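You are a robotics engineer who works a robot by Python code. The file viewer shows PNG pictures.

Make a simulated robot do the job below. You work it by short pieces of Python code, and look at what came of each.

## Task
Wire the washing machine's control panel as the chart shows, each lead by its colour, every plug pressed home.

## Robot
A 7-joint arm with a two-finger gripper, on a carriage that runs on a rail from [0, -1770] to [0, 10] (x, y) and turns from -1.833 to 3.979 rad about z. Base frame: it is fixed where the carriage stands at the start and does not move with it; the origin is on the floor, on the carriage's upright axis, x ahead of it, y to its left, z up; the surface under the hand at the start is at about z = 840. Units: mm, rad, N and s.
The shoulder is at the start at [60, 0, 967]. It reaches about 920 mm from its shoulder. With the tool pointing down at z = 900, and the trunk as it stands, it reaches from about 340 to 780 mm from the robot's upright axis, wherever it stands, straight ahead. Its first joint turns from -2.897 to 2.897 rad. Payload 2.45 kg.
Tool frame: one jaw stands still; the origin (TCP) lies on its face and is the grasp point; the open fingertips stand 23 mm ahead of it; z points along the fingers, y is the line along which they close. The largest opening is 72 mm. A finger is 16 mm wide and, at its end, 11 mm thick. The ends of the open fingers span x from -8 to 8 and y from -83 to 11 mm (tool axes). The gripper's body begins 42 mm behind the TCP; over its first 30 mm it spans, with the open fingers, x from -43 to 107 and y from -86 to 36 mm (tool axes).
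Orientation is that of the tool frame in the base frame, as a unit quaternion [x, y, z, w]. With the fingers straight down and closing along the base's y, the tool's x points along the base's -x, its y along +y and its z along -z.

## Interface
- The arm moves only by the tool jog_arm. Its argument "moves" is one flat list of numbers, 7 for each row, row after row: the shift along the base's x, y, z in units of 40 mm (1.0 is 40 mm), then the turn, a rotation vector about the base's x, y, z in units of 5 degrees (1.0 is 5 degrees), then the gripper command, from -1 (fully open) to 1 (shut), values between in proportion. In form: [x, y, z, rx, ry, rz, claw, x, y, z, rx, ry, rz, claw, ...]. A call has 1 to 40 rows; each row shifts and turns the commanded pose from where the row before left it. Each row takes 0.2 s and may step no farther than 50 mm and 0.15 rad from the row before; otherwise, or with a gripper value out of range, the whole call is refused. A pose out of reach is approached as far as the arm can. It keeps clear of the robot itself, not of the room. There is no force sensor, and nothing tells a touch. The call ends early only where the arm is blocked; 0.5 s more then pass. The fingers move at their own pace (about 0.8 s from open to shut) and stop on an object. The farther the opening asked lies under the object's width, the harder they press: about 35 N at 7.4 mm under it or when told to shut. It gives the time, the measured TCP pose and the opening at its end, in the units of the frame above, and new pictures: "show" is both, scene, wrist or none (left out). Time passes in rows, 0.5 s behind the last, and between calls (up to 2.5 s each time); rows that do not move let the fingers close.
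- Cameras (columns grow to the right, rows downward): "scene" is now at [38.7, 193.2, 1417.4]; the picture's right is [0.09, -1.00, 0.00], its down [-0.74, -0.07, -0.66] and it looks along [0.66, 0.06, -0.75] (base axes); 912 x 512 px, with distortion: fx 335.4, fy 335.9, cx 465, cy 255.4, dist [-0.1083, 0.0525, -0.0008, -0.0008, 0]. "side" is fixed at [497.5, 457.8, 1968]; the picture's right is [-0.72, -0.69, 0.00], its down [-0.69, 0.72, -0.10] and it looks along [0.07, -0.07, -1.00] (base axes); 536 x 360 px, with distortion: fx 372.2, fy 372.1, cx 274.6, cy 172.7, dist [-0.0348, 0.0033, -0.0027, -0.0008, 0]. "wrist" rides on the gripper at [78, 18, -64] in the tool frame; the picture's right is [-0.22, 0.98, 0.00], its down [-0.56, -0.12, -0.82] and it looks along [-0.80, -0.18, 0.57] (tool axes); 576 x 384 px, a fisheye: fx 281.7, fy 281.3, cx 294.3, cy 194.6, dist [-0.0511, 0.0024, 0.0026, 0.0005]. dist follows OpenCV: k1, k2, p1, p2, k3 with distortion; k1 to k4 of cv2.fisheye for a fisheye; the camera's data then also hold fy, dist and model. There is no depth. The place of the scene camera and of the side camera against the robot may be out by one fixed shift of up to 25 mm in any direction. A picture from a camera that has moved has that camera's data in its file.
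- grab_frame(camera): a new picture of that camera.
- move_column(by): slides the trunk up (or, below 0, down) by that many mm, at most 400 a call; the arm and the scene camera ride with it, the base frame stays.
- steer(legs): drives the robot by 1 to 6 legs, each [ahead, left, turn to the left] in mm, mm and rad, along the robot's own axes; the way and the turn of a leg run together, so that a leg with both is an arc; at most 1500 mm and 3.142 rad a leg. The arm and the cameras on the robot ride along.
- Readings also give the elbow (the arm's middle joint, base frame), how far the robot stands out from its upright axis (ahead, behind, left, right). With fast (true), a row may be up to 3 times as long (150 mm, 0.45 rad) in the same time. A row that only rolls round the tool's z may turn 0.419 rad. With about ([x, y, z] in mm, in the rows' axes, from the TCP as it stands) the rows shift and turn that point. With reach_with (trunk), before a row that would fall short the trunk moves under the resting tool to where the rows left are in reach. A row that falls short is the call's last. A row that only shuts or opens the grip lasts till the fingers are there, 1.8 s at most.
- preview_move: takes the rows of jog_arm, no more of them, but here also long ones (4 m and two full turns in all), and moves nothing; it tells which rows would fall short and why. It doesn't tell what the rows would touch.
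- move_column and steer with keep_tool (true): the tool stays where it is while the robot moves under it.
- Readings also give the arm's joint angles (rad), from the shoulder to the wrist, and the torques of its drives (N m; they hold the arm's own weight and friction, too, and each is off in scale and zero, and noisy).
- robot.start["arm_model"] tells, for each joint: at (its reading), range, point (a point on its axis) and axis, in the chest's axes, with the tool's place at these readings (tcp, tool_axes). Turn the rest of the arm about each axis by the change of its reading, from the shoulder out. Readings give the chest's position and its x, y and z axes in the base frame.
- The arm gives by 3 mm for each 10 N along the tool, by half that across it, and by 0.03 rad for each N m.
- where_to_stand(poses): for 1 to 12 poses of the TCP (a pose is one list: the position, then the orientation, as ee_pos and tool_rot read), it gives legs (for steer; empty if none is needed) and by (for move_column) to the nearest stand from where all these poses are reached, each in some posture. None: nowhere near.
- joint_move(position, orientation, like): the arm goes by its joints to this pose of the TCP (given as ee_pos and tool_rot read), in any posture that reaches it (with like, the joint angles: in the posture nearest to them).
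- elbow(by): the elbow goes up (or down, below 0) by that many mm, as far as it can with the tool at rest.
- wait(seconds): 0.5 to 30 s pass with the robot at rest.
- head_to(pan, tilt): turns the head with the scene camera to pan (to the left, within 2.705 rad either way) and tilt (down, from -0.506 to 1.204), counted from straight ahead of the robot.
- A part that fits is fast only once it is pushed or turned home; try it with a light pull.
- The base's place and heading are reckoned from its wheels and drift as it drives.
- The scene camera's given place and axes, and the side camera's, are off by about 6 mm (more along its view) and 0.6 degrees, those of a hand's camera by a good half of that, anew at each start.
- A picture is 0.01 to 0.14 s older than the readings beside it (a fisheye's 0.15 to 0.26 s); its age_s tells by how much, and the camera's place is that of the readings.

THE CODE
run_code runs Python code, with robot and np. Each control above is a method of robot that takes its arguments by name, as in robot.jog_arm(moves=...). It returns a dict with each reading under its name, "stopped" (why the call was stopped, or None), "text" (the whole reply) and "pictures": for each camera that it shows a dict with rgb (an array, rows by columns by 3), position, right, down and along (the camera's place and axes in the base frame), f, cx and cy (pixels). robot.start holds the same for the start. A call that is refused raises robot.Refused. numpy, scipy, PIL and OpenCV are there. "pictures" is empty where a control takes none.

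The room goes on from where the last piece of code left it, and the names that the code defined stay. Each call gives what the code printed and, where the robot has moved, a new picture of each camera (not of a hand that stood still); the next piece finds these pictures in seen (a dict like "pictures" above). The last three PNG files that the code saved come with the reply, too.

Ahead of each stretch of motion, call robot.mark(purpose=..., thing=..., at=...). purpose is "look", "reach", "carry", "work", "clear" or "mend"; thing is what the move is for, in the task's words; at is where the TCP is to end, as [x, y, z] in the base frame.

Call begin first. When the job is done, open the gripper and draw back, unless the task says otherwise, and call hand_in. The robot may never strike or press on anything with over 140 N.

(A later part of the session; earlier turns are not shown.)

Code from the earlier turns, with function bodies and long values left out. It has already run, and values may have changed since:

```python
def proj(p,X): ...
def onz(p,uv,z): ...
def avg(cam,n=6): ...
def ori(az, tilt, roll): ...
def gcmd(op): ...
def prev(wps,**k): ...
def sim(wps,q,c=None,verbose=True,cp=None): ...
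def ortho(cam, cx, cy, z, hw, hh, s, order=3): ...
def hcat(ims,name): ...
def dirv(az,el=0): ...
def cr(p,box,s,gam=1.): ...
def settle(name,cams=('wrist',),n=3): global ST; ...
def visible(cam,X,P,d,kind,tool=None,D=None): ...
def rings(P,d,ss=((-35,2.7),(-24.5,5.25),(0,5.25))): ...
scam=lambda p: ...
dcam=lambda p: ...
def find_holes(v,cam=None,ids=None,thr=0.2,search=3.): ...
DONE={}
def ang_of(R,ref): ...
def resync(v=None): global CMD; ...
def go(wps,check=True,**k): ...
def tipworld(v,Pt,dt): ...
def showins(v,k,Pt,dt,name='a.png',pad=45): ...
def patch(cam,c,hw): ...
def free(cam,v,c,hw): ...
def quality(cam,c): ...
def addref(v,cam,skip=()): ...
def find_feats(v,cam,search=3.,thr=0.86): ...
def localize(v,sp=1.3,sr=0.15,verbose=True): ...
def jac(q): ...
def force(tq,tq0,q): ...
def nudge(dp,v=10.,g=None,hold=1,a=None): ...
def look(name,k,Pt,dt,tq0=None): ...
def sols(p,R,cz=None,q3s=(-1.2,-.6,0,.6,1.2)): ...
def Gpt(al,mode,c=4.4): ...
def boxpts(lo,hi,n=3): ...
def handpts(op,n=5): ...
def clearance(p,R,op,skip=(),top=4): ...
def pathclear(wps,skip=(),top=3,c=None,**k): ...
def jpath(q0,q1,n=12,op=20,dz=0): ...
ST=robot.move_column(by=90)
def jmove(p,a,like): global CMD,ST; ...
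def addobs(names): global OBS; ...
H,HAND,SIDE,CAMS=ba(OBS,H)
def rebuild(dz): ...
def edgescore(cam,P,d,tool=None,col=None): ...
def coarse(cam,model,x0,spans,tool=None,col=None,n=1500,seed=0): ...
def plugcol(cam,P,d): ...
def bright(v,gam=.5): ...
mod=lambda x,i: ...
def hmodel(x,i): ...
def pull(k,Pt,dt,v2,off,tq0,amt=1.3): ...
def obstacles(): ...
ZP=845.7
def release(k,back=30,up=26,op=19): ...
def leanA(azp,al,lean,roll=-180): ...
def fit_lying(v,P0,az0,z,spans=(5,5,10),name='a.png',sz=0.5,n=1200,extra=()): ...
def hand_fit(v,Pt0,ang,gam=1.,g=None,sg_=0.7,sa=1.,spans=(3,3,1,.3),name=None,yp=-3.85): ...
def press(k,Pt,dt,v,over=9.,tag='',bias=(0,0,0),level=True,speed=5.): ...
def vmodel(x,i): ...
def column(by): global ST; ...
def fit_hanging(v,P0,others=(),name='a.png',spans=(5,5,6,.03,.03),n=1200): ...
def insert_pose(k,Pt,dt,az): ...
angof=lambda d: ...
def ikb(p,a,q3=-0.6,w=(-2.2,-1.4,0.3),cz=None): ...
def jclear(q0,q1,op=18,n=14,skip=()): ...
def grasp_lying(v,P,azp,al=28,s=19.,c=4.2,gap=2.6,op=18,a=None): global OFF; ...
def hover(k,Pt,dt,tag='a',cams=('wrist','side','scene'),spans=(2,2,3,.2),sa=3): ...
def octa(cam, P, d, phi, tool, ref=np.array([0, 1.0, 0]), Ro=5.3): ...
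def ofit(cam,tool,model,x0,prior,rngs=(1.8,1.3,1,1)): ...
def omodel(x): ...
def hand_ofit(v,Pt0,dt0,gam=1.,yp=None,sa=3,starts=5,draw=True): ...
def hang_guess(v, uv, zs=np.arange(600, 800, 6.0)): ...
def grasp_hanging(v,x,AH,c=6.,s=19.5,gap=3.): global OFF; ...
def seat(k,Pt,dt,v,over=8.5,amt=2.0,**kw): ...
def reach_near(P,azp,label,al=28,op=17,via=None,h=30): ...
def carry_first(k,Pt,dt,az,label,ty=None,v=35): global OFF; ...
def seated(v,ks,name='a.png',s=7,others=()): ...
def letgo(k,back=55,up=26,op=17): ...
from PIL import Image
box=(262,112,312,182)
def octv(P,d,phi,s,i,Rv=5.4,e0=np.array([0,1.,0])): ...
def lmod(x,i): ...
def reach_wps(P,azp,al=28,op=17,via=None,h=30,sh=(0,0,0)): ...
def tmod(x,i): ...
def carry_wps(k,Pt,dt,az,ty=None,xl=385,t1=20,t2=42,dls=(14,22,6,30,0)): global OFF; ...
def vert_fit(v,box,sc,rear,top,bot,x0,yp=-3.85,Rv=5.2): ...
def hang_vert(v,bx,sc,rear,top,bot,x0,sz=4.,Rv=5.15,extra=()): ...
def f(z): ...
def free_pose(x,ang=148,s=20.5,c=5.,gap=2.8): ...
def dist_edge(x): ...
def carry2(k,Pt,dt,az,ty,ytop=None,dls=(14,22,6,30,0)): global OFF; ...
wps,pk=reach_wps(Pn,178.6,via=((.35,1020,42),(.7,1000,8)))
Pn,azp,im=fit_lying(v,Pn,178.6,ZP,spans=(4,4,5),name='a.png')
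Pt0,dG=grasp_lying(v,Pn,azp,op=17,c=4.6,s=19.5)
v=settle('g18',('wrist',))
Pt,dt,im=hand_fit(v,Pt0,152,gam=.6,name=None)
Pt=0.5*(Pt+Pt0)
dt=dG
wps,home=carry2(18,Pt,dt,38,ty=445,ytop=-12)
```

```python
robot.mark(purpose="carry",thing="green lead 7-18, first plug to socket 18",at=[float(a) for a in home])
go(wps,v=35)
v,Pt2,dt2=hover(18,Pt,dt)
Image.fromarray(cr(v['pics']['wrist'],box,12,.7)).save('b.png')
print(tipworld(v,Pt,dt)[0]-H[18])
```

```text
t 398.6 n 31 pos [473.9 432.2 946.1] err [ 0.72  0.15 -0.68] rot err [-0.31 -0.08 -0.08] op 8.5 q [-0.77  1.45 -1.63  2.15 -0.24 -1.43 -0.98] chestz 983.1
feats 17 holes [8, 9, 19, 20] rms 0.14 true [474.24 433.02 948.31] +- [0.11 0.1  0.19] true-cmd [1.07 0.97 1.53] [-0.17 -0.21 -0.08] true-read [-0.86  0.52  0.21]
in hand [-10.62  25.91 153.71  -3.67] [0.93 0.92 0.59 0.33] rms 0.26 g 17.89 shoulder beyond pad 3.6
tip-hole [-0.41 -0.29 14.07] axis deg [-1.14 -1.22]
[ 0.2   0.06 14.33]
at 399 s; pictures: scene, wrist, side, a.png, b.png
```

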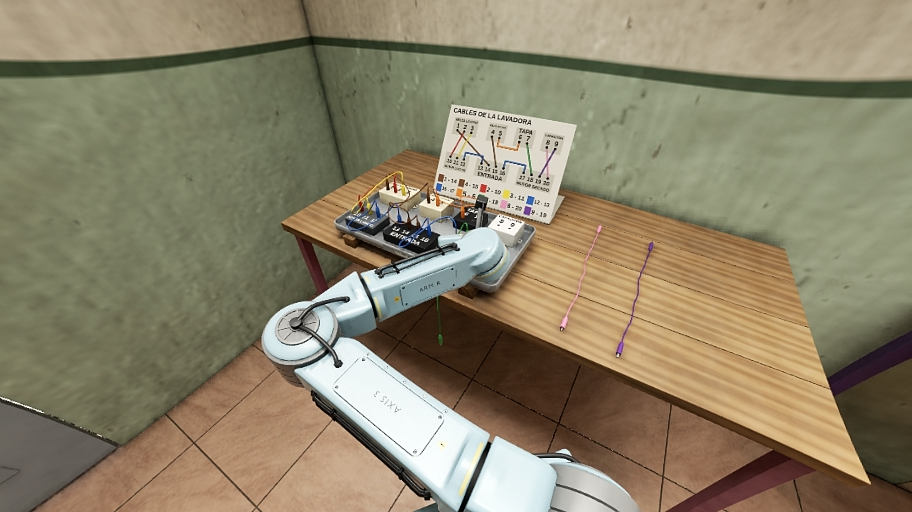

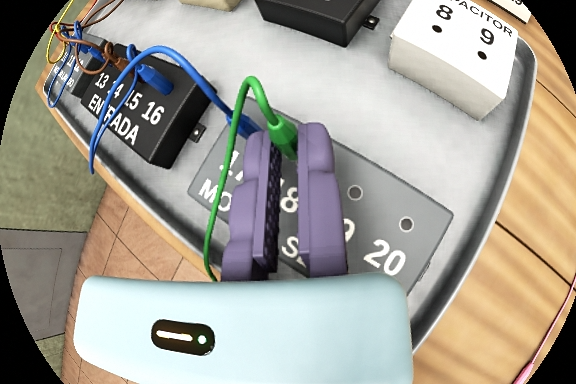

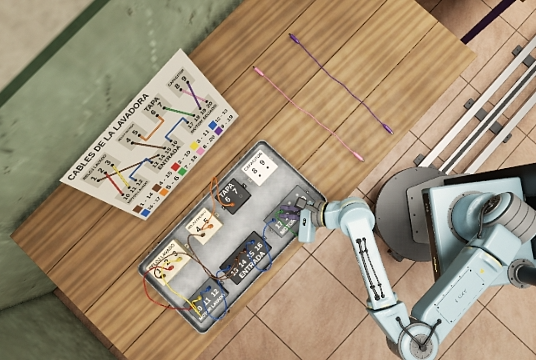

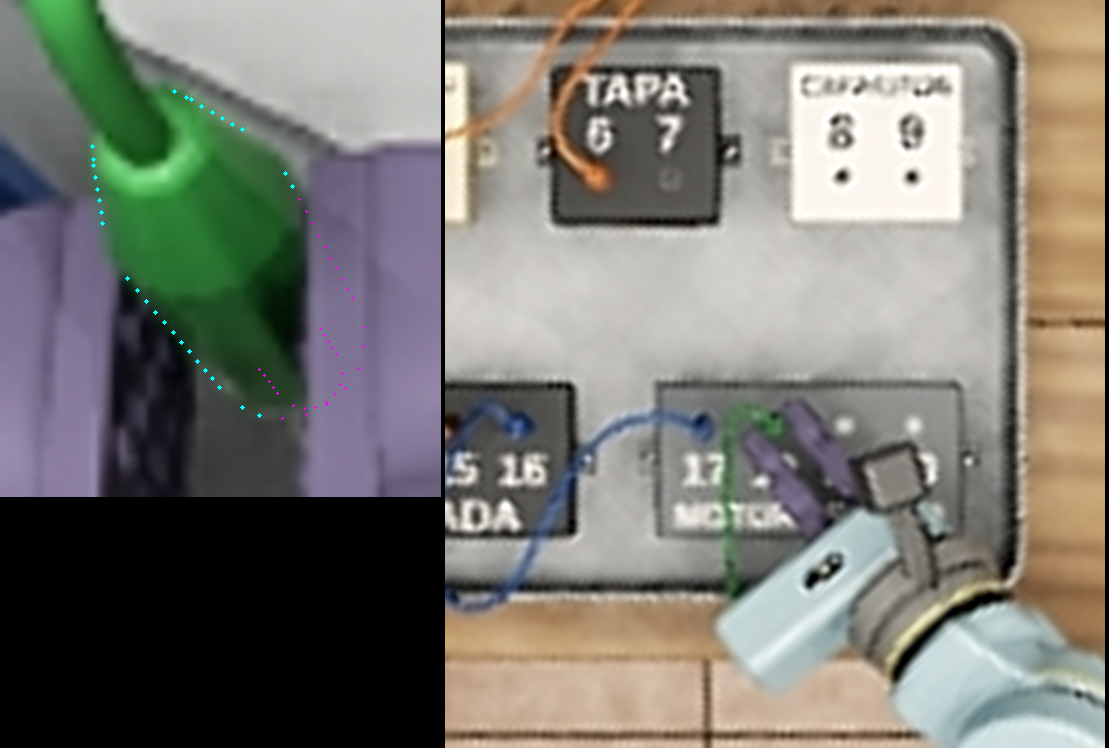

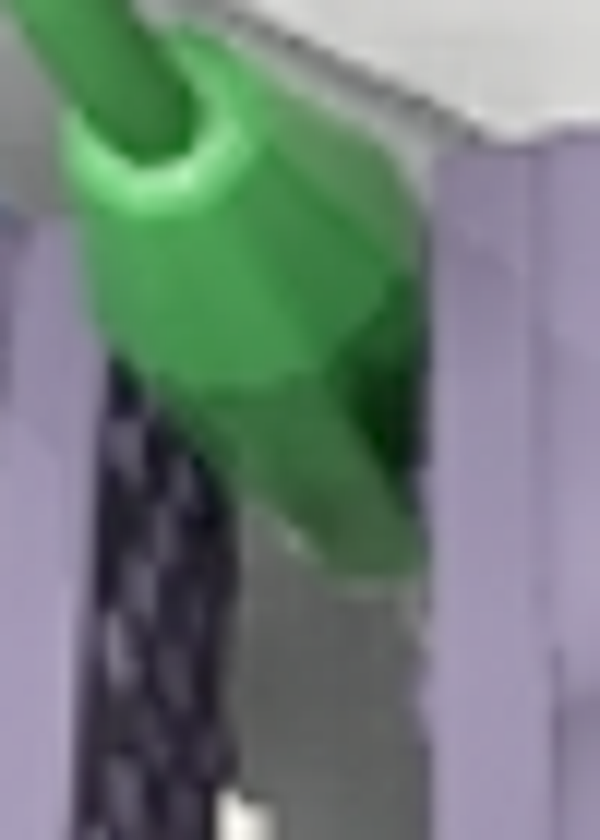

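```python
Pv,dv=vert_fit(v,box,12,(155,122),[(0,(175,388)),(1,(318,375)),(2,(400,280))],[(0,(335,578))],[Pt[0],Pt[2],152.5])
print(tipworld(v,Pv,dv)[0]-H[18])
Pt=0.5*Pv+0.3*Pt2+0.2*Pt; dt=hmodel([0,0,0.5*(153+angof(dv)),0],0)[1]
ok=seat(18,Pt,dt,v); print(ok)
```

```text
vert [-10.06  26.2  152.59  -3.63   2.02] [0.73 0.66 0.48 0.19 0.02] cost 6.8 g 18.63 tip [-18.85  -3.63  30.76]
[ 0.18  0.12 14.43]
i18_p nf 13 tip-hole [ 0.17 -0.19 -9.88] axis [0.76 1.06] true-cmd [0.82 0.22 9.72] F [ 2.28  3.01 17.8 ] [  0.59 -15.03  -1.71   0.18] op 8.5
   lag [-0.25 -0.76  8.19]
in hand [-11.33  26.18 154.58  -3.85] [0.73 0.73 0.46 0.25] rms 0.23 g 18.11 shoulder beyond pad 4.4
i18_q nf 13 tip-hole [ 0.02 -0.29 -9.69] axis [-0.26 -0.1 ] true-cmd [1.48 1.49 0.23] F [ 1.73  2.24 -2.59] [  0.43 -22.19 -10.92  -0.75] op 8.5
   lag [ 0.41  0.52 -1.3 ]
True
at 403 s; pictures: scene, wrist, side, a.png
```

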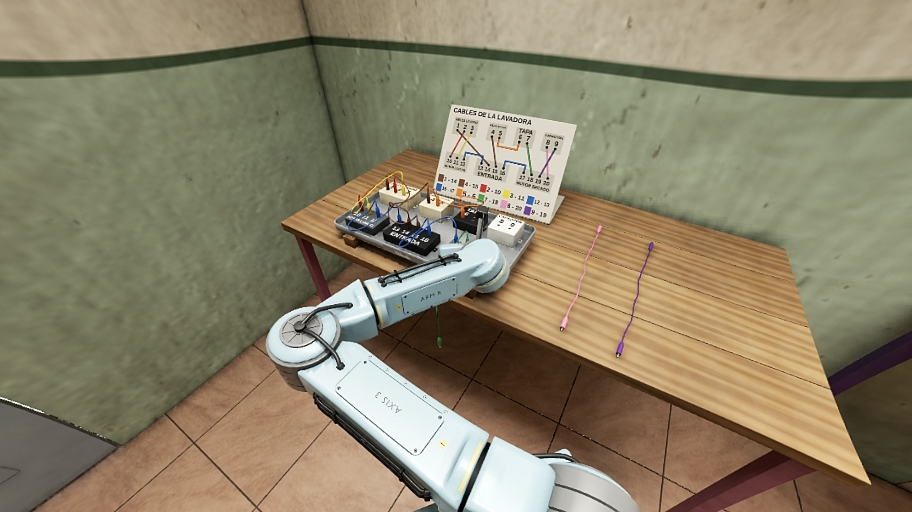

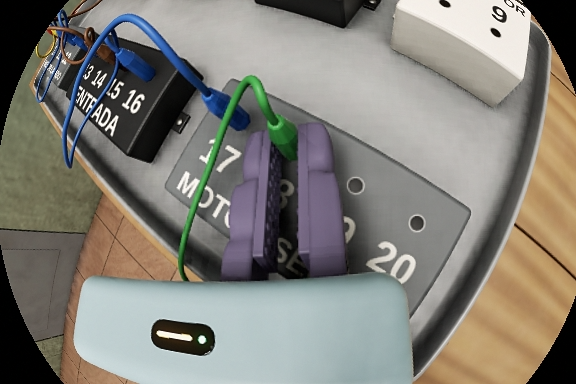

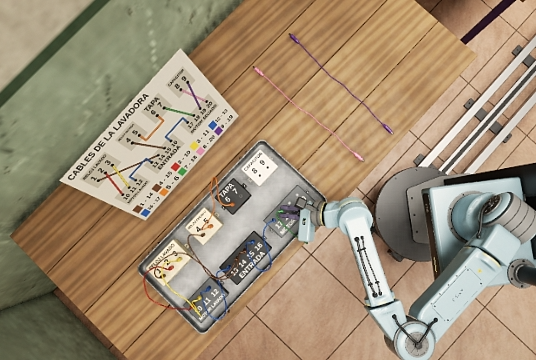

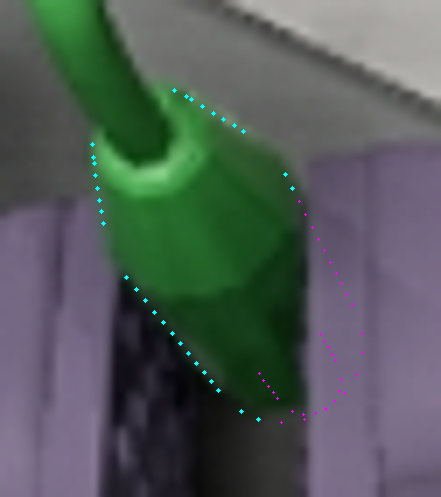

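```python
DONE[18]='green'; v=letgo(18,op=16); seated(v,[18,17])
sc=avg('scene',4); c=scam(sc)
im=sc['rgb'][325:360,425:455].astype(float); gmask=(im[...,1]-im[...,0]>12); ys,xs=np.nonzero(gmask); print(xs.mean()+425,ys.max()+325)
hcat([cr(sc,(400,290,480,360),9),ortho(dcam(v['pics']['side']),450,470,880,130,130,2.4)],'c.png')
```

```text
opening 16.0 None
t 405.4 n 4 pos [431.  393.6 949.3] err [ 0.03 -1.41  0.7 ] rot err [-0.15  0.02 -0.06] op 16.0 q [-0.83  1.42 -1.63  2.35 -0.17 -1.55 -1.05] chestz 985.8
feats 12 holes [19, 20] rms 0.08 true [431.77 395.1  949.67] +- [0.18 0.1  0.31] true-cmd [0.8  0.08 1.07] [-0.09  0.01  0.05] true-read [0.57 1.1  0.47]
18 green shoulder above block 0.15 +- 0.50 tilt [0.8 0.7] rms 0.21
17 blue shoulder above block 0.70 +- 0.35 tilt [3.3 1.8] rms 0.22
439.0 345
at 406 s; pictures: scene, wrist, side, a.png, c.png
```

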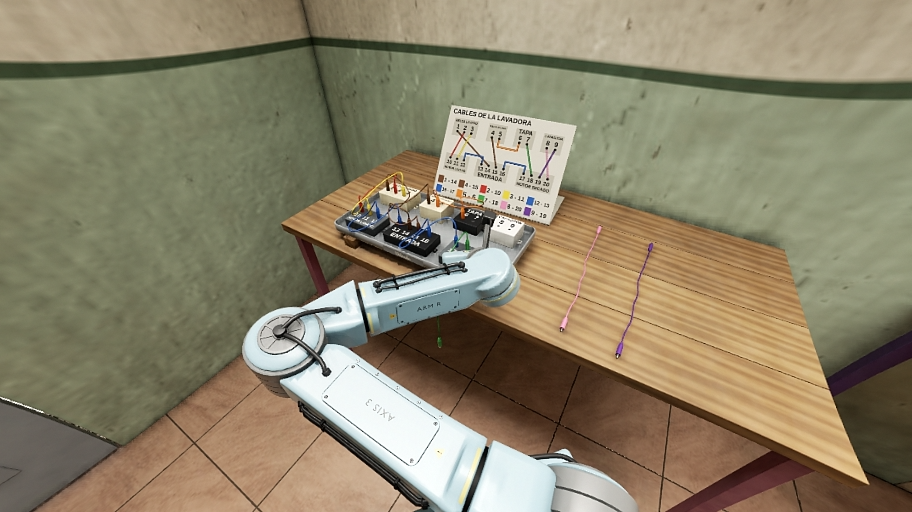

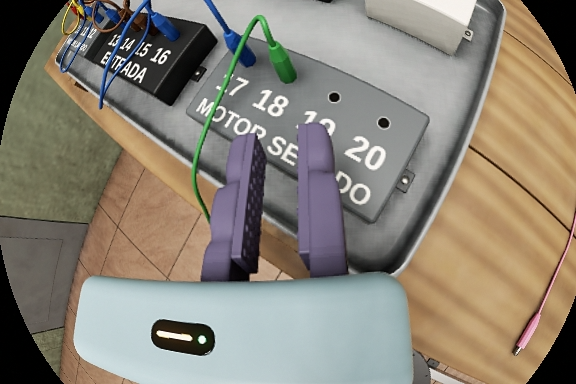

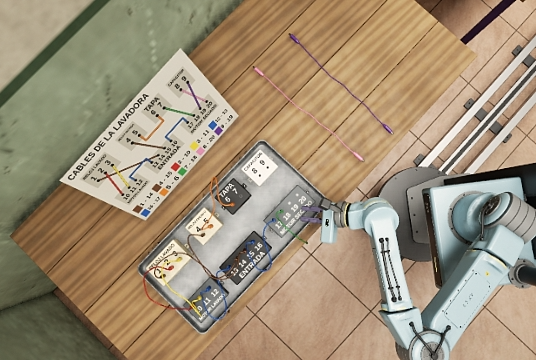

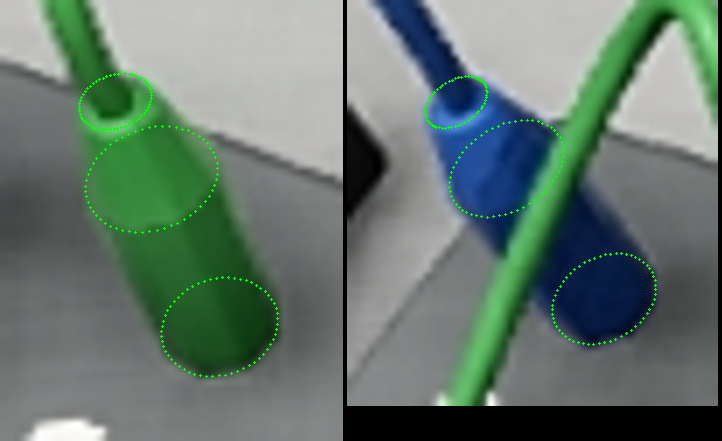

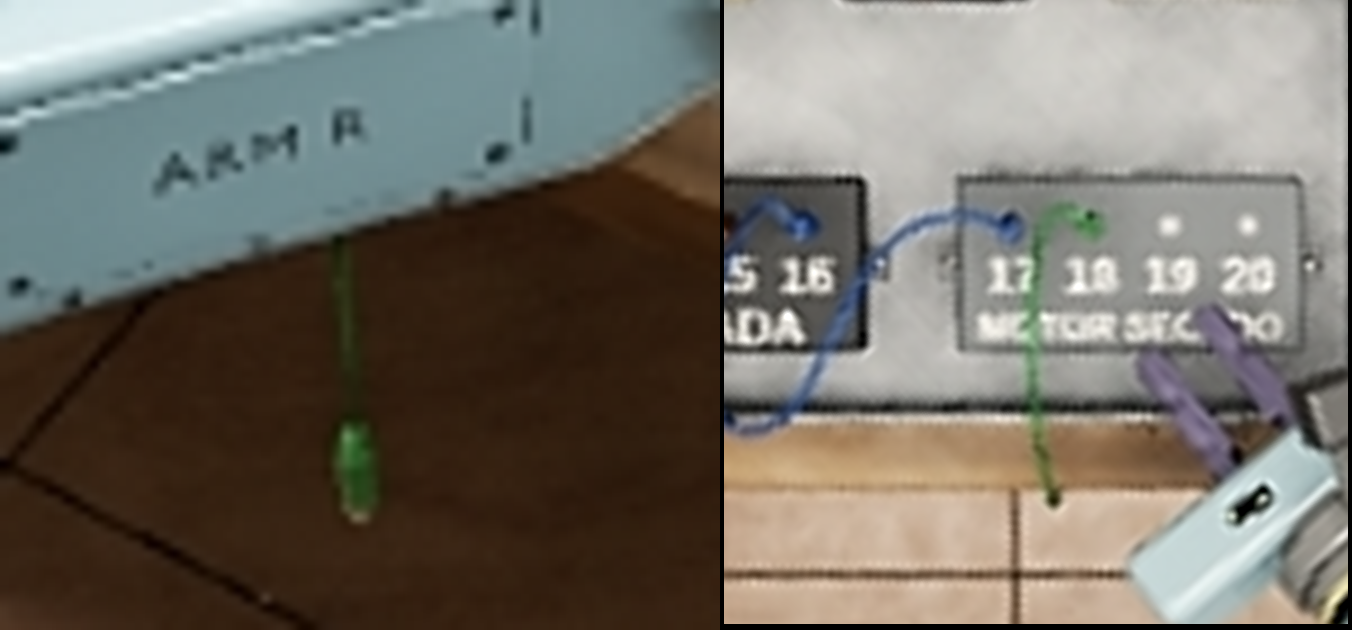

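```python
for z in (650,660,670): print(z,onz(c,np.array([439.1,341.8]),z))
y=465; g26=gcmd(26)
for az,t_ in((38,54),(30,54),(45,54)):
    wps=[([362,y-85,950],(az,54,-180),g26),([300,y-68,865],(az,50,-180),g26),([300,y-55,712],(az,t_,-180),g26)]
    ext=[([322,y-35,672],(az,t_,-180),g26),([348,y-15,672],(az,t_,-180),g26)]
    print(az,prev(wps+ext),pathclear(wps+ext)); q=sim(wps+ext,ST['joint angles'],verbose=az==38)
Ptx=np.array([-14,-3.8,32.]); dtx=hmodel([0,0,144.5,0],0)[1]
for az in (60,70,80,88,95):
    home,AI=insert_pose(7,Ptx,dtx,az); print(az,clearance(home,ori(*AI),9,top=6))
```

```text
650 [[363.35 464.67 650.  ]]
660 [[357.63 460.35 660.  ]]
670 [[351.92 456.04 670.  ]]
38 (11, 'every row is in reach') [(9.3, 'cam', 'table'), (25.2, 'arm', 'table'), (29.4, 'fix', 'blk17')]
[362, 380, 950] (38, 54, -180) [-0.99  1.36 -1.7   2.47 -0.42 -1.53 -1.01] err 0.0 step 0.13
[300, 397, 865] (38, 50, -180) [-1.16  1.48 -1.5   2.54 -0.3  -1.4  -1.  ] err 0.0 step 0.07
[300, 410, 712] (38, 54, -180) [-1.2   1.79 -1.11  2.39  0.2  -1.28 -1.02] err 0.0 step 0.14
[322, 430, 672] (38, 54, -180) [-1.16  1.86 -1.08  2.25  0.22 -1.19 -1.04] err 0.0 step 0.07
[348, 450, 672] (38, 54, -180) [-1.09  1.85 -1.12  2.16  0.17 -1.15 -1.05] err 0.0 step 0.09
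30 (11, 'every row is in reach') [(9.8, 'cam', 'table'), (26.7, 'arm', 'table'), (29.4, 'fix', 'blk17')]
45 (11, 'every row is in reach') [(9.1, 'cam', 'table'), (24.2, 'arm', 'table'), (26.8, 'cam', 'frame')]
60 [(9.8, 'body', 'plug17'), (10.1, 'fix', 'blk6'), (10.1, 'mov', 'blk6'), (14.2, 'box', 'blk8'), (16.2, 'mov', 'plug6'), (23.9, 'body', 'plug18')]
70 [(10.1, 'fix', 'blk6'), (10.1, 'mov', 'blk6'), (12.5, 'box', 'blk8'), (16.0, 'body', 'plug18'), (16.1, 'body', 'plug17'), (19.0, 'mov', 'plug6')]
80 [(10.1, 'fix', 'blk6'), (10.1, 'mov', 'blk6'), (12.5, 'box', 'blk8'), (18.3, 'body', 'plug18'), (20.9, 'mov', 'plug6'), (22.9, 'fix', 'plug6')]
88 [(10.1, 'fix', 'blk6'), (10.1, 'mov', 'blk6'), (12.5, 'box', 'blk8'), (21.9, 'mov', 'plug6'), (22.2, 'fix', 'plug6'), (26.3, 'body', 'plug18')]
95 [(10.1, 'fix', 'blk6'), (10.1, 'mov', 'blk6'), (12.5, 'box', 'blk8'), (21.7, 'fix', 'plug6'), (22.5, 'mov', 'plug6'), (27.4, 'wrist', 'blk8')]
at 406 s; pictures: scene, wrist, side
```

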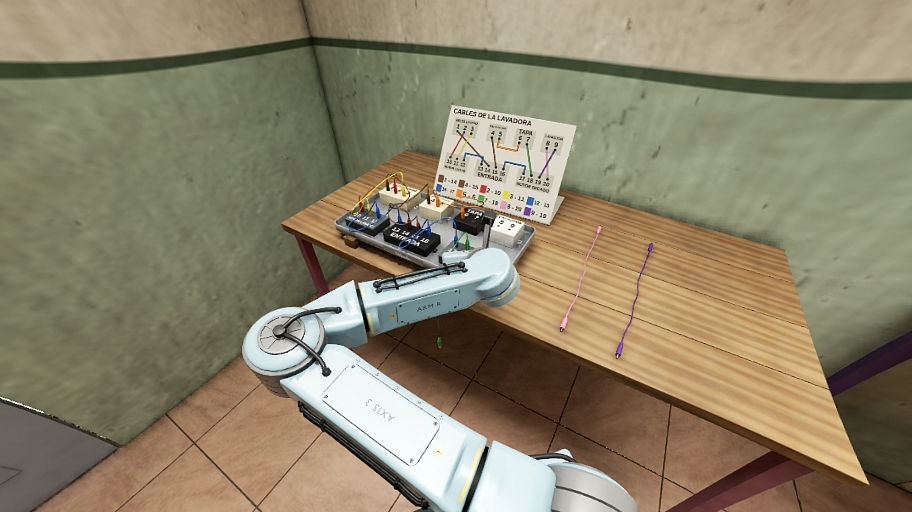

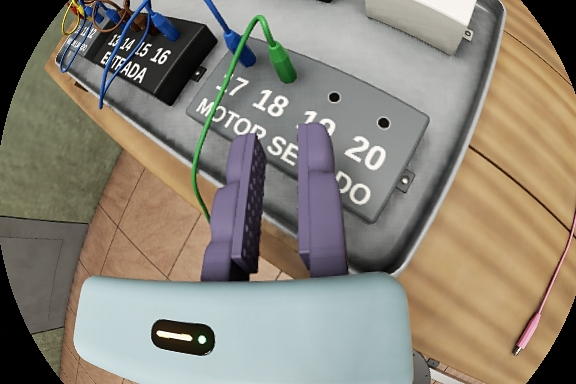

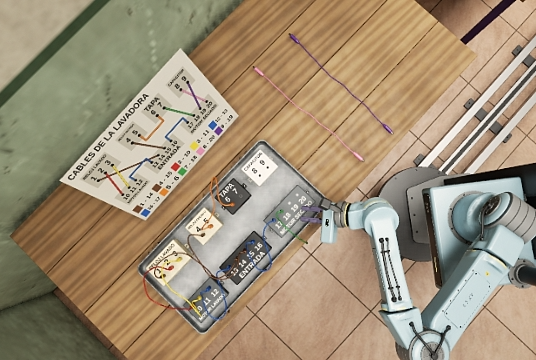

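```python
y=462; AH=(38,54,-180)
wps=[([366,y-72,950],(38,50,-180),g26),([308,y-56,865],(38,42,-180),g26),([302,y-55,708],AH,g26)]
print(prev(wps+ext[:0]),pathclear(wps)); q=sim(wps,ST['joint angles'])
robot.mark(purpose="reach",thing="free plug of the green lead 7-18",at=[347.,446.,672.])
go(wps,v=45)
va=settle('h7a',('wrist',)); localize(va)
uv=proj(va['cam'],np.array([[358,462,660.]]))[0]; print(uv)
Image.fromarray(cr(va['pics']['wrist'],(220,0,340,140),6,.7)).save('a.png')
```

```text
(9, 'every row is in reach') [(29.2, 'fix', 'blk17'), (33.7, 'fix', 'rimF'), (33.8, 'mov', 'blk17')]
[366, 390, 950] (38, 50, -180) [-0.99  1.36 -1.72  2.41 -0.53 -1.5  -0.95] err 0.0 step 0.18
[308, 406, 865] (38, 42, -180) [-1.13  1.44 -1.54  2.45 -0.52 -1.39 -0.9 ] err 0.0 step 0.06
[302, 407, 708] (38, 54, -180) [-1.21  1.82 -1.11  2.39  0.21 -1.29 -0.99] err 0.0 step 0.20
t 408.2 n 9 pos [303.7 406.8 708.1] err [ 1.7 -0.2  0.1] rot err [-0.16  0.22 -0.03] op 25.9 q [-1.2   1.81 -1.11  2.39  0.21 -1.29 -1.  ] chestz 985.4
feats 0 holes [] rms 0.00 true [303.95 407.25 708.94] +- [1.3 1.3 1.3] true-cmd [1.95 0.25 0.94] [-0.09  0.25 -0.15] true-read [0.05 0.55 0.44]
[278.29  58.03]
at 409 s; pictures: scene, wrist, side, a.png
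```

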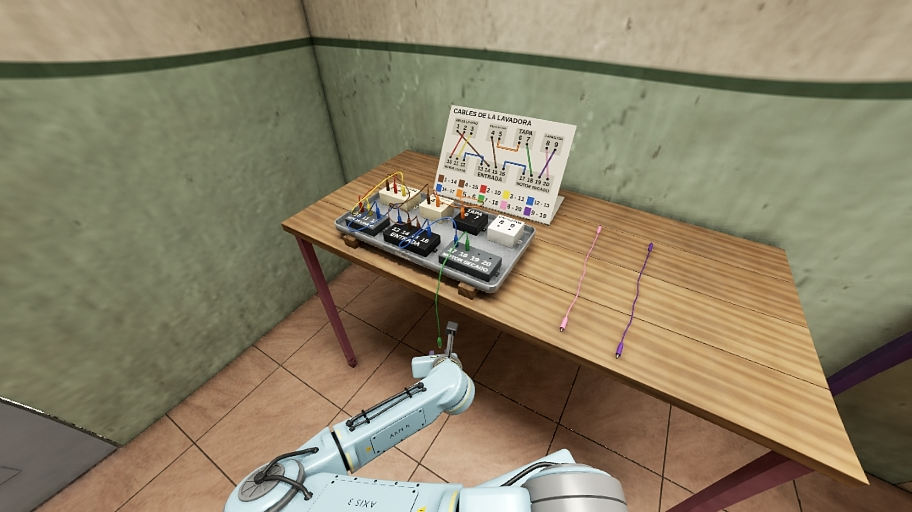

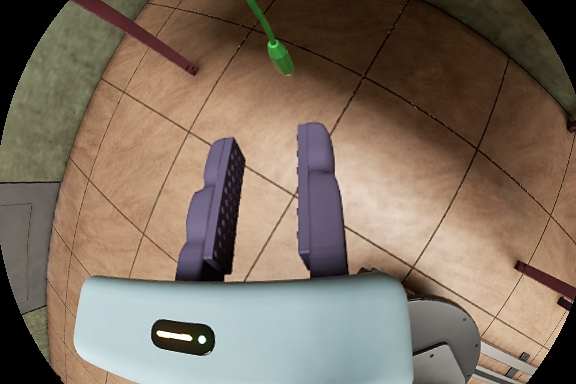

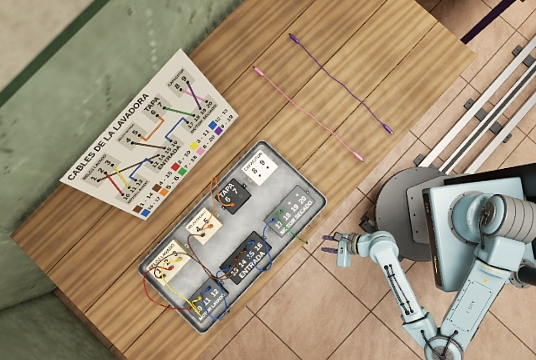

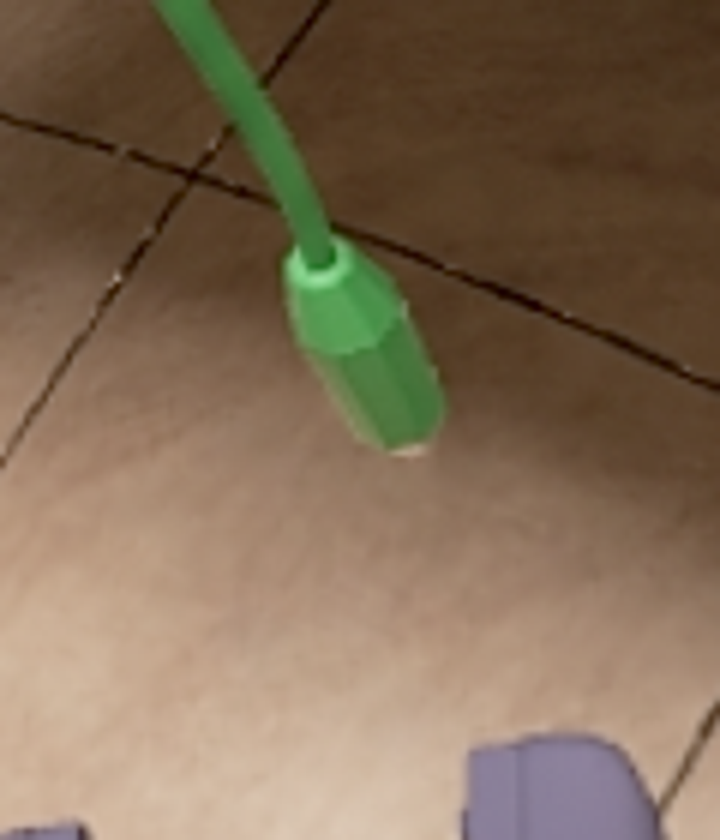

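```python
uv=np.array([280.5,58.5]); x=hang_guess(va,uv,zs=np.arange(638,655,3.))
R=ori(*AH); G,dG=Gpt(36,'A',7)
x0=np.r_[onz(va['cam'],uv,660)[0]-[0,0,15],0,0]; print(x0)
pk=x0[:3]+[0,0,19.5]-R@(G+[0,-4,0]); OFF=np.array([1.2,.2,1.5])
wps=[(pk-32*dirv(38)-OFF,AH,gcmd(22))]
print(pk,pathclear(wps),clearance(pk,R,20))
go(wps,v=30)
vb=settle('h7b',('wrist',)); localize(vb)
x,im=fit_hanging(vb,x0,spans=(4,4,6,.03,.03),name=None)
bx=(240,35,310,115); hcat([im,cr(vb['pics']['wrist'],bx,10,.7)],'a.png')
```

```text
guess [357.77 459.57 648.56   0.     0.01] [0.32 0.46 1.19 0.01 0.01] rms 0.22
[358.28 460.59 645.     0.     0.  ]
[350.29 444.32 671.55] [(23.4, 'cam', 'table'), (44.2, 'arm', 'table'), (53.4, 'cam', 'frame')] [(10.9, 'cam', 'table'), (26.1, 'arm', 'table'), (28.2, 'cam', 'frame'), (46.6, 'arm', 'frame')]
t 409.6 n 3 pos [326.  423.6 670.3] err [ 2.13 -0.82  0.25] rot err [-0.12  0.12 -0.04] op 22.5 q [-1.13  1.83 -1.06  2.26  0.24 -1.2  -1.09] chestz 983.1
feats 0 holes [] rms 0.00 true [325.76 424.54 671.32] +- [1.3 1.3 1.3] true-cmd [1.89 0.12 1.28] [-0.15  0.12 -0.11] true-read [-0.04  1.14  0.82]
hanging [358.28 460.12 646.05  -0.     0.01] [0.15 0.27 0.76 0.   0.01] rms 0.16 score 15.0
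at 410 s; pictures: scene, wrist, side, a.png
```

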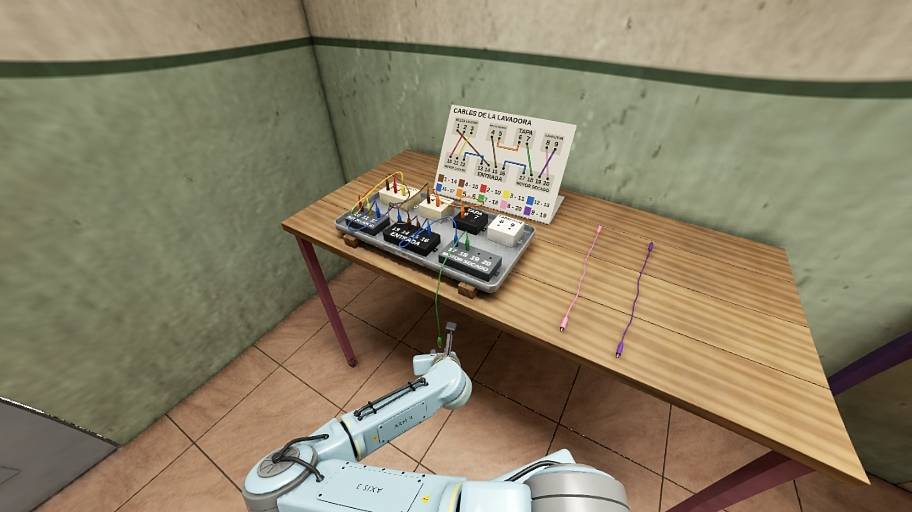

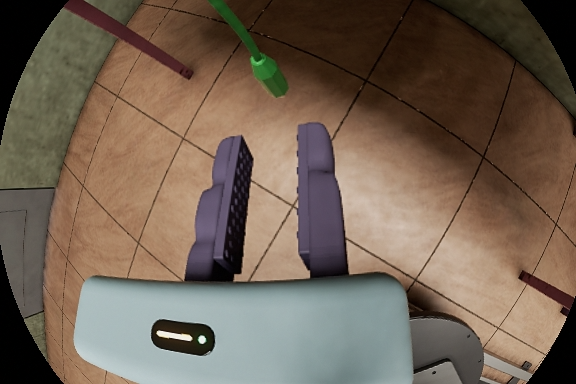

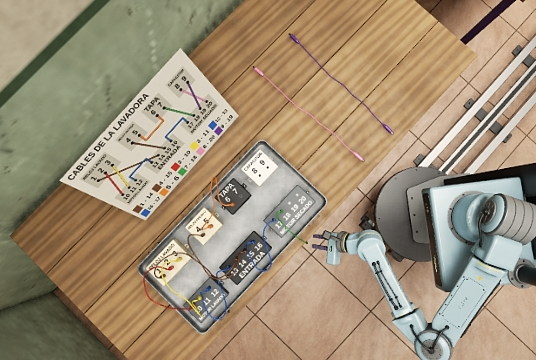

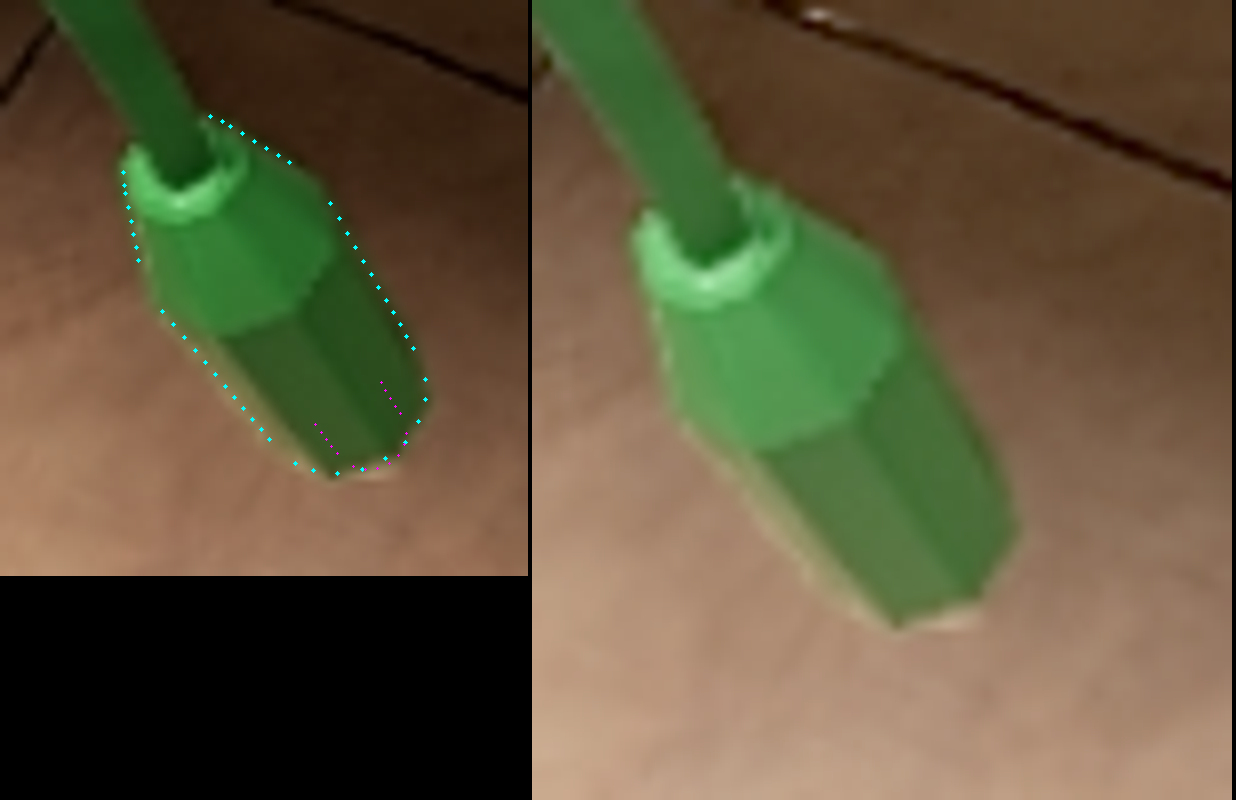

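```python
x[:3]=onz(vb['cam'],proj(vb['cam'],x[None,:3])[0],645.3)[0]
Pt0,dG=grasp_hanging(vb,x,AH=AH,c=7.)
v=settle('g7',('wrist',)); print(Pt0,angof(dG))
Pt,dt,im=hand_fit(v,Pt0,angof(dG),sa=3,gam=.8,name=None)
hcat([im,cr(v['pics']['wrist'],box,12,.7)],'a.png')
OFF=np.array([0.3,0.5,1.6]); az=86; home,AI=insert_pose(7,Pt,dt,az); print(home,AI,clearance(home,ori(*AI),9,top=4))
w1=[([310,416,708],AH,1),([300,404,865],(40,44,-180),1),([345,425,1060],(48,48,-180),1),([455,455,1165],(62,53,-180),1),([565,500,1105],(az-6,54,-180),1)]
w2=[(home+[-6,20,90],(az,54,-180),1),(home+[0,0,24]-OFF,AI,1)]
print(prev(w1+w2+[(home-[0,0,9],AI,1),(home+[0,-50,35],AI,1)],v=38),pathclear(w1+w2,top=5)); q=sim(w1+w2,ST['joint angles'])
```

```text
grasp [349.86 444.7  671.89] [(10.6, 'cam', 'table'), (26.0, 'arm', 'table')]
t 411.2 n 5 pos [350.  444.4 672.4] err [ 2.03 -0.19  1.79] rot err [-0.24  0.14 -0.13] op 17.7 q [-1.07  1.81 -1.1   2.18  0.18 -1.16 -1.1 ] chestz 983.1
opening 8.5 None
[-11.85  -3.9   28.92] 143.6491557786752
in hand [-13.21  30.6  144.95  -3.81] [0.83 0.82 0.35 0.28] rms 0.22 g 16.82 shoulder beyond pad 8.6
[601.9  477.23 935.26] (86, np.float64(54.94592785441023), -180) [(8.6, 'fix', 'blk6'), (8.6, 'mov', 'blk6'), (10.4, 'box', 'blk8'), (21.2, 'mov', 'plug6')]
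(27, 'every row is in reach') [(8.2, 'cam', 'table'), (23.3, 'mov', 'plug6'), (23.9, 'fix', 'plug6'), (28.7, 'arm', 'table'), (32.6, 'fix', 'blk6')]
[310, 416, 708] (38, 54, -180) [-1.15  1.74 -1.09  2.36  0.21 -1.26 -1.11] err 0.0 step 0.09
[300, 404, 865] (40, 44, -180) [-1.13  1.31 -1.45  2.49 -0.48 -1.28 -1.11] err 0.0 step 0.20
[345, 425, 1060] (48, 48, -180) [-1.12  0.99 -1.82  2.22 -0.99 -1.29 -1.  ] err 0.0 step 0.11
[455, 455, 1165] (62, 53, -180) [-0.75  0.76 -1.62  1.75 -1.05 -1.43 -1.  ] err 0.0 step 0.13
[565, 500, 1105] (80, 54, -180) [-0.23  0.89 -1.17  1.3  -0.89 -1.62 -1.09] err 0.0 step 0.18
[ 595.9   497.23 1025.26] (86, 54, -180) [-0.1   1.01 -1.04  1.24 -0.83 -1.67 -1.23] err 0.0 step 0.07
[601.6  476.73 957.66] (86, np.float64(54.94592785441023), -180) [-0.06  1.07 -0.97  1.33 -0.77 -1.66 -1.4 ] err 0.0 step 0.08
at 413 s; pictures: scene, wrist, side, a.png
```

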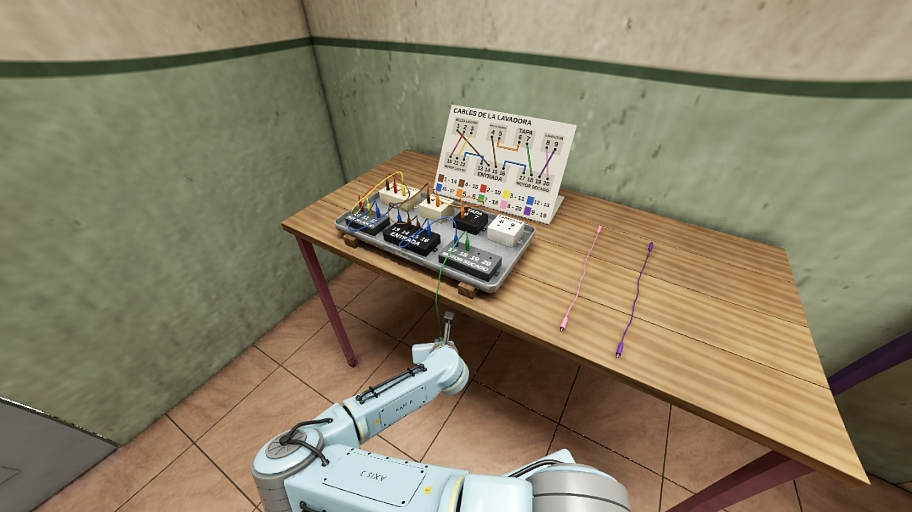

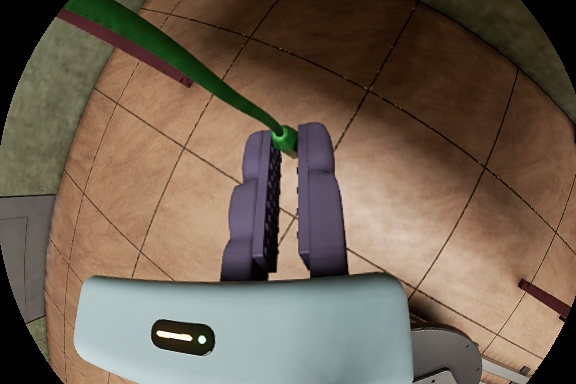

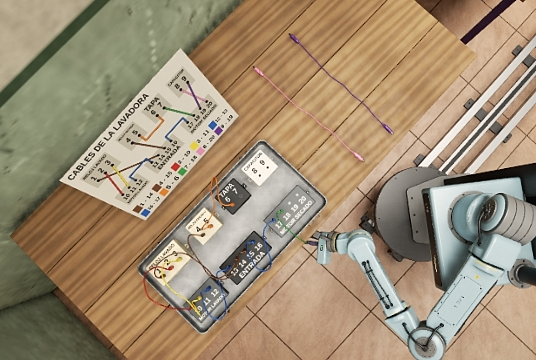

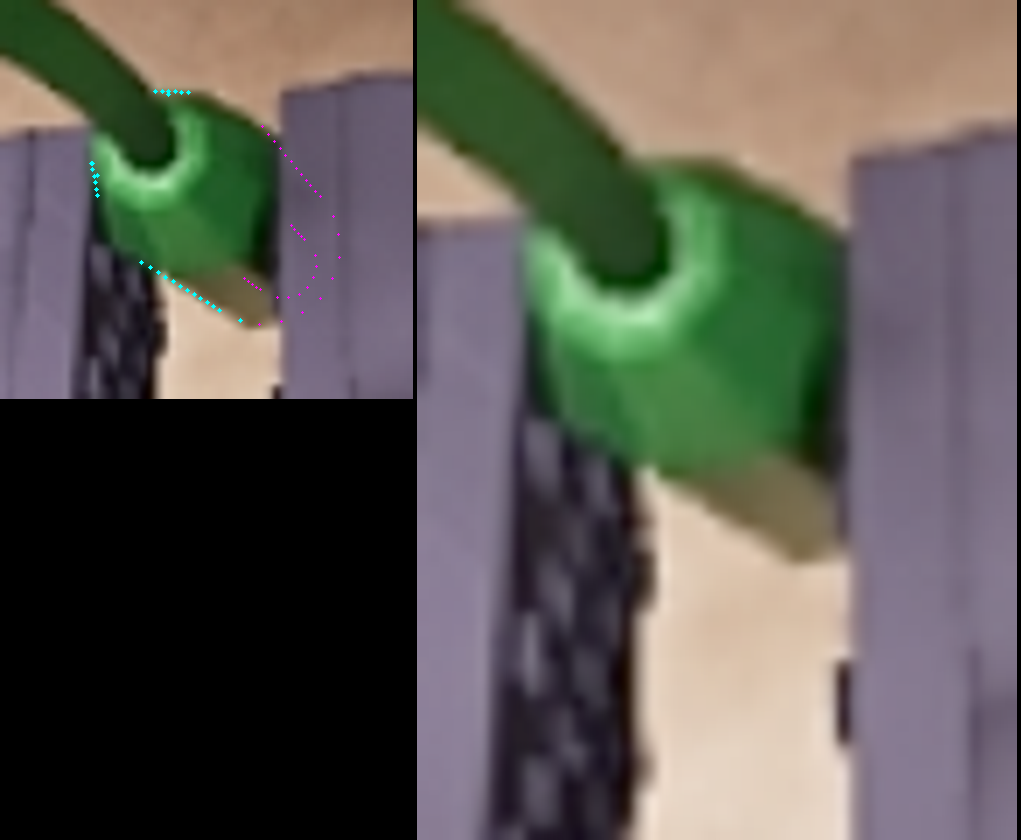

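```python
Pv,dv=vert_fit(v,box,12,(207,250),[(0,(250,475)),(1,(368,450))],[(0,(385,562))],[-13,30.5,144.5])
Pt=0.5*(Pv+Pt); dt=hmodel([0,0,0.5*(angof(dt)+angof(dv)),0],0)[1]; home,AI=insert_pose(7,Pt,dt,az)
w1[0]=([308,414,696],AH,1); print(pathclear(w1))
w2=[(home+[-6,20,90],(az,54,-180),1),(home+[0,0,24]-OFF,AI,1)]
robot.mark(purpose="carry",thing="green lead 7-18, second plug to socket 7",at=[float(a) for a in home])
go(w1,v=38)
v=settle('c7',('wrist','side','scene'),n=2)
hcat([cr(v['pics']['scene'],(390,110,550,270),5),ortho(dcam(v['pics']['side']),520,510,915,170,160,2.4)],'a.png')
```

```text
vert [-13.67  30.46 145.39  -3.68   1.88] [0.81 0.73 0.45 0.2  0.03] cost 1.8 g 17.31 tip [-21.82  -3.68  36.09]
[(10.4, 'cam', 'table'), (30.5, 'arm', 'table'), (40.0, 'cam', 'frame')]
t 417.1 n 21 pos [ 565.4  500.6 1107.3] err [0.4 0.6 2.3] rot err [-0.13  0.09 -0.16] op 8.5 q [-0.26  0.94 -1.26  1.31 -0.8  -1.7  -1.04] chestz 985.4
at 418 s; pictures: scene, wrist, side, a.png
```

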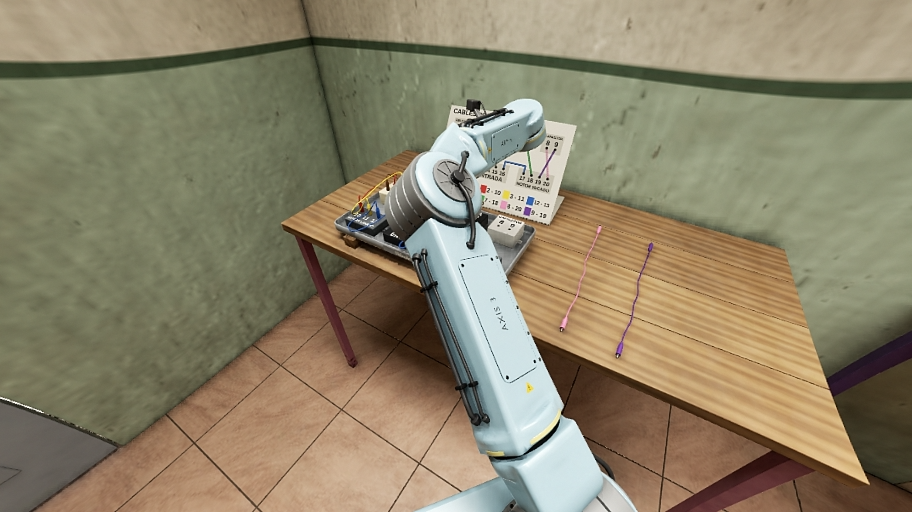

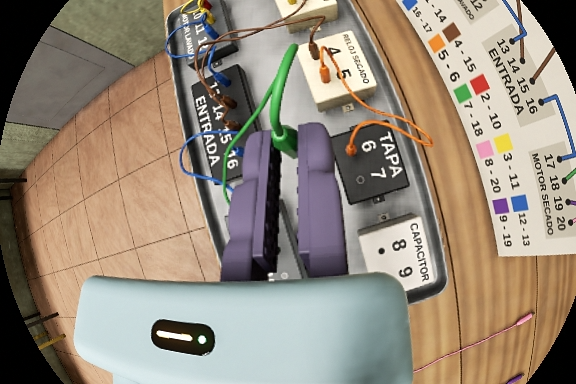

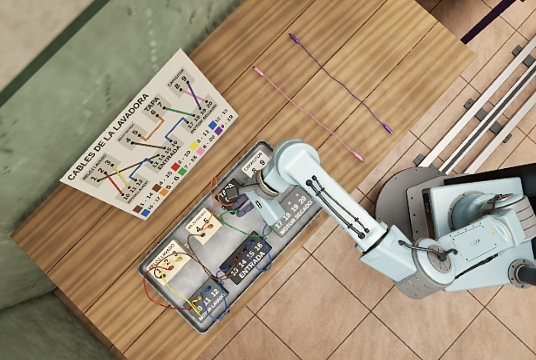

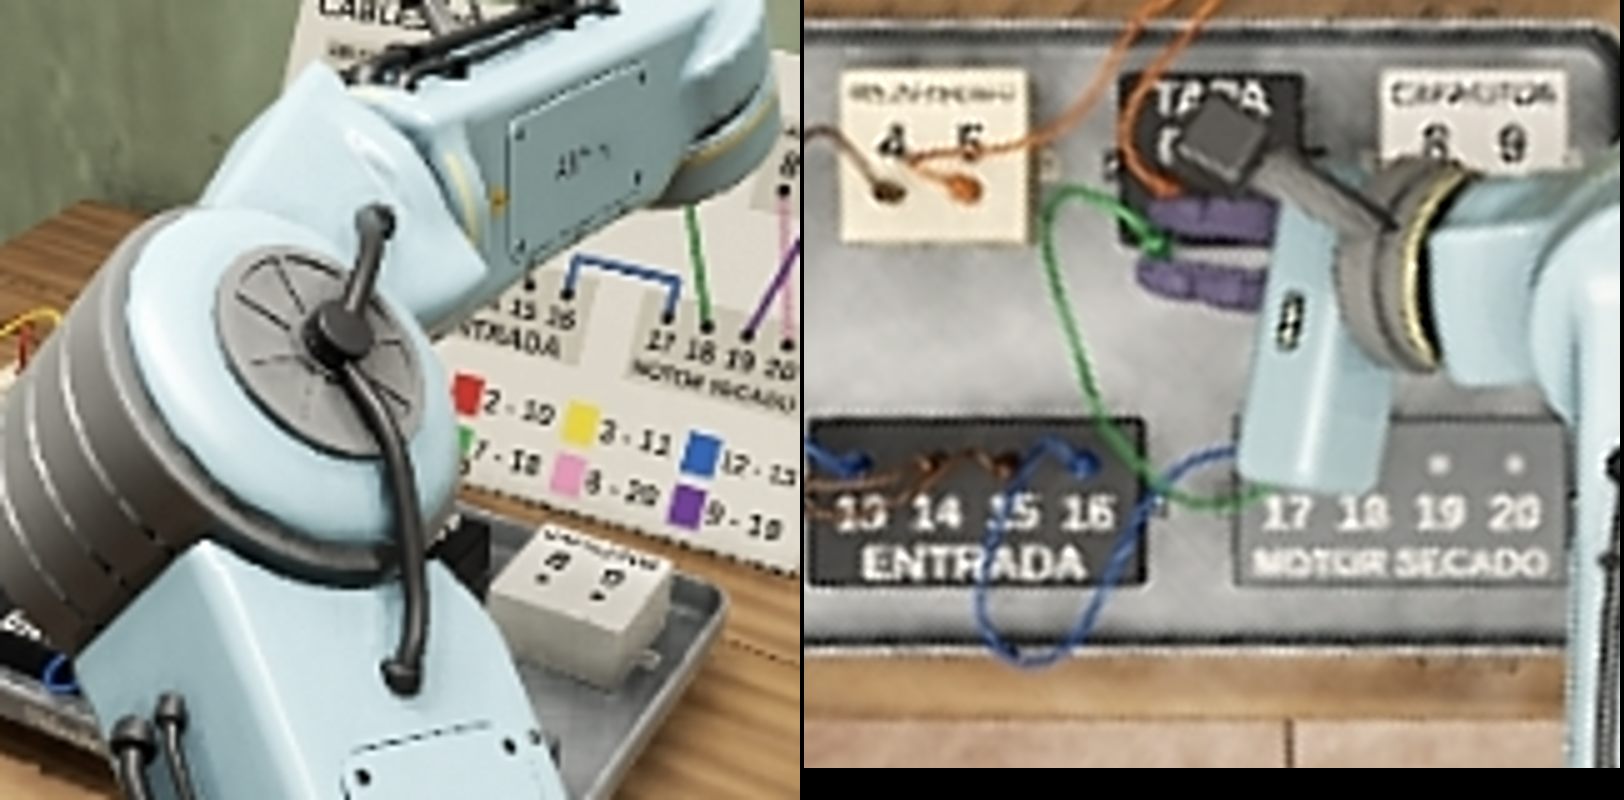

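```python
w2=[(home+[-6,8,90],(az,54,-180),1),(home+[0,0,24]-OFF,AI,1)]
go(w2,v=28)
v,Pt2,dt2=hover(7,Pt,dt)
Image.fromarray(cr(v['pics']['wrist'],box,12,.7)).save('b.png')
print(tipworld(v,Pt,dt)[0]-H[7])
```

```text
t 419.4 n 7 pos [602.8 477.5 958.9] err [1.25 0.69 1.16] rot err [0.03 0.1  0.12] op 8.5 q [-0.1   1.14 -1.09  1.33 -0.62 -1.77 -1.32] chestz 986.2
feats 10 holes [] rms 0.16 true [602.89 477.4  959.45] +- [0.19 0.16 0.38] true-cmd [1.35 0.59 1.72] [-0.18  0.13  0.21] true-read [-0.01  0.1   0.65]
in hand [-12.36  29.29 145.5   -3.44] [1.   0.98 0.45 0.34] rms 0.19 g 16.98 shoulder beyond pad 7.2
tip-hole [ 1.17 -0.52 15.77] axis deg [-0.15 -0.51]
[ 0.9  -0.04 14.17]
at 420 s; pictures: scene, wrist, side, a.png, b.png
```

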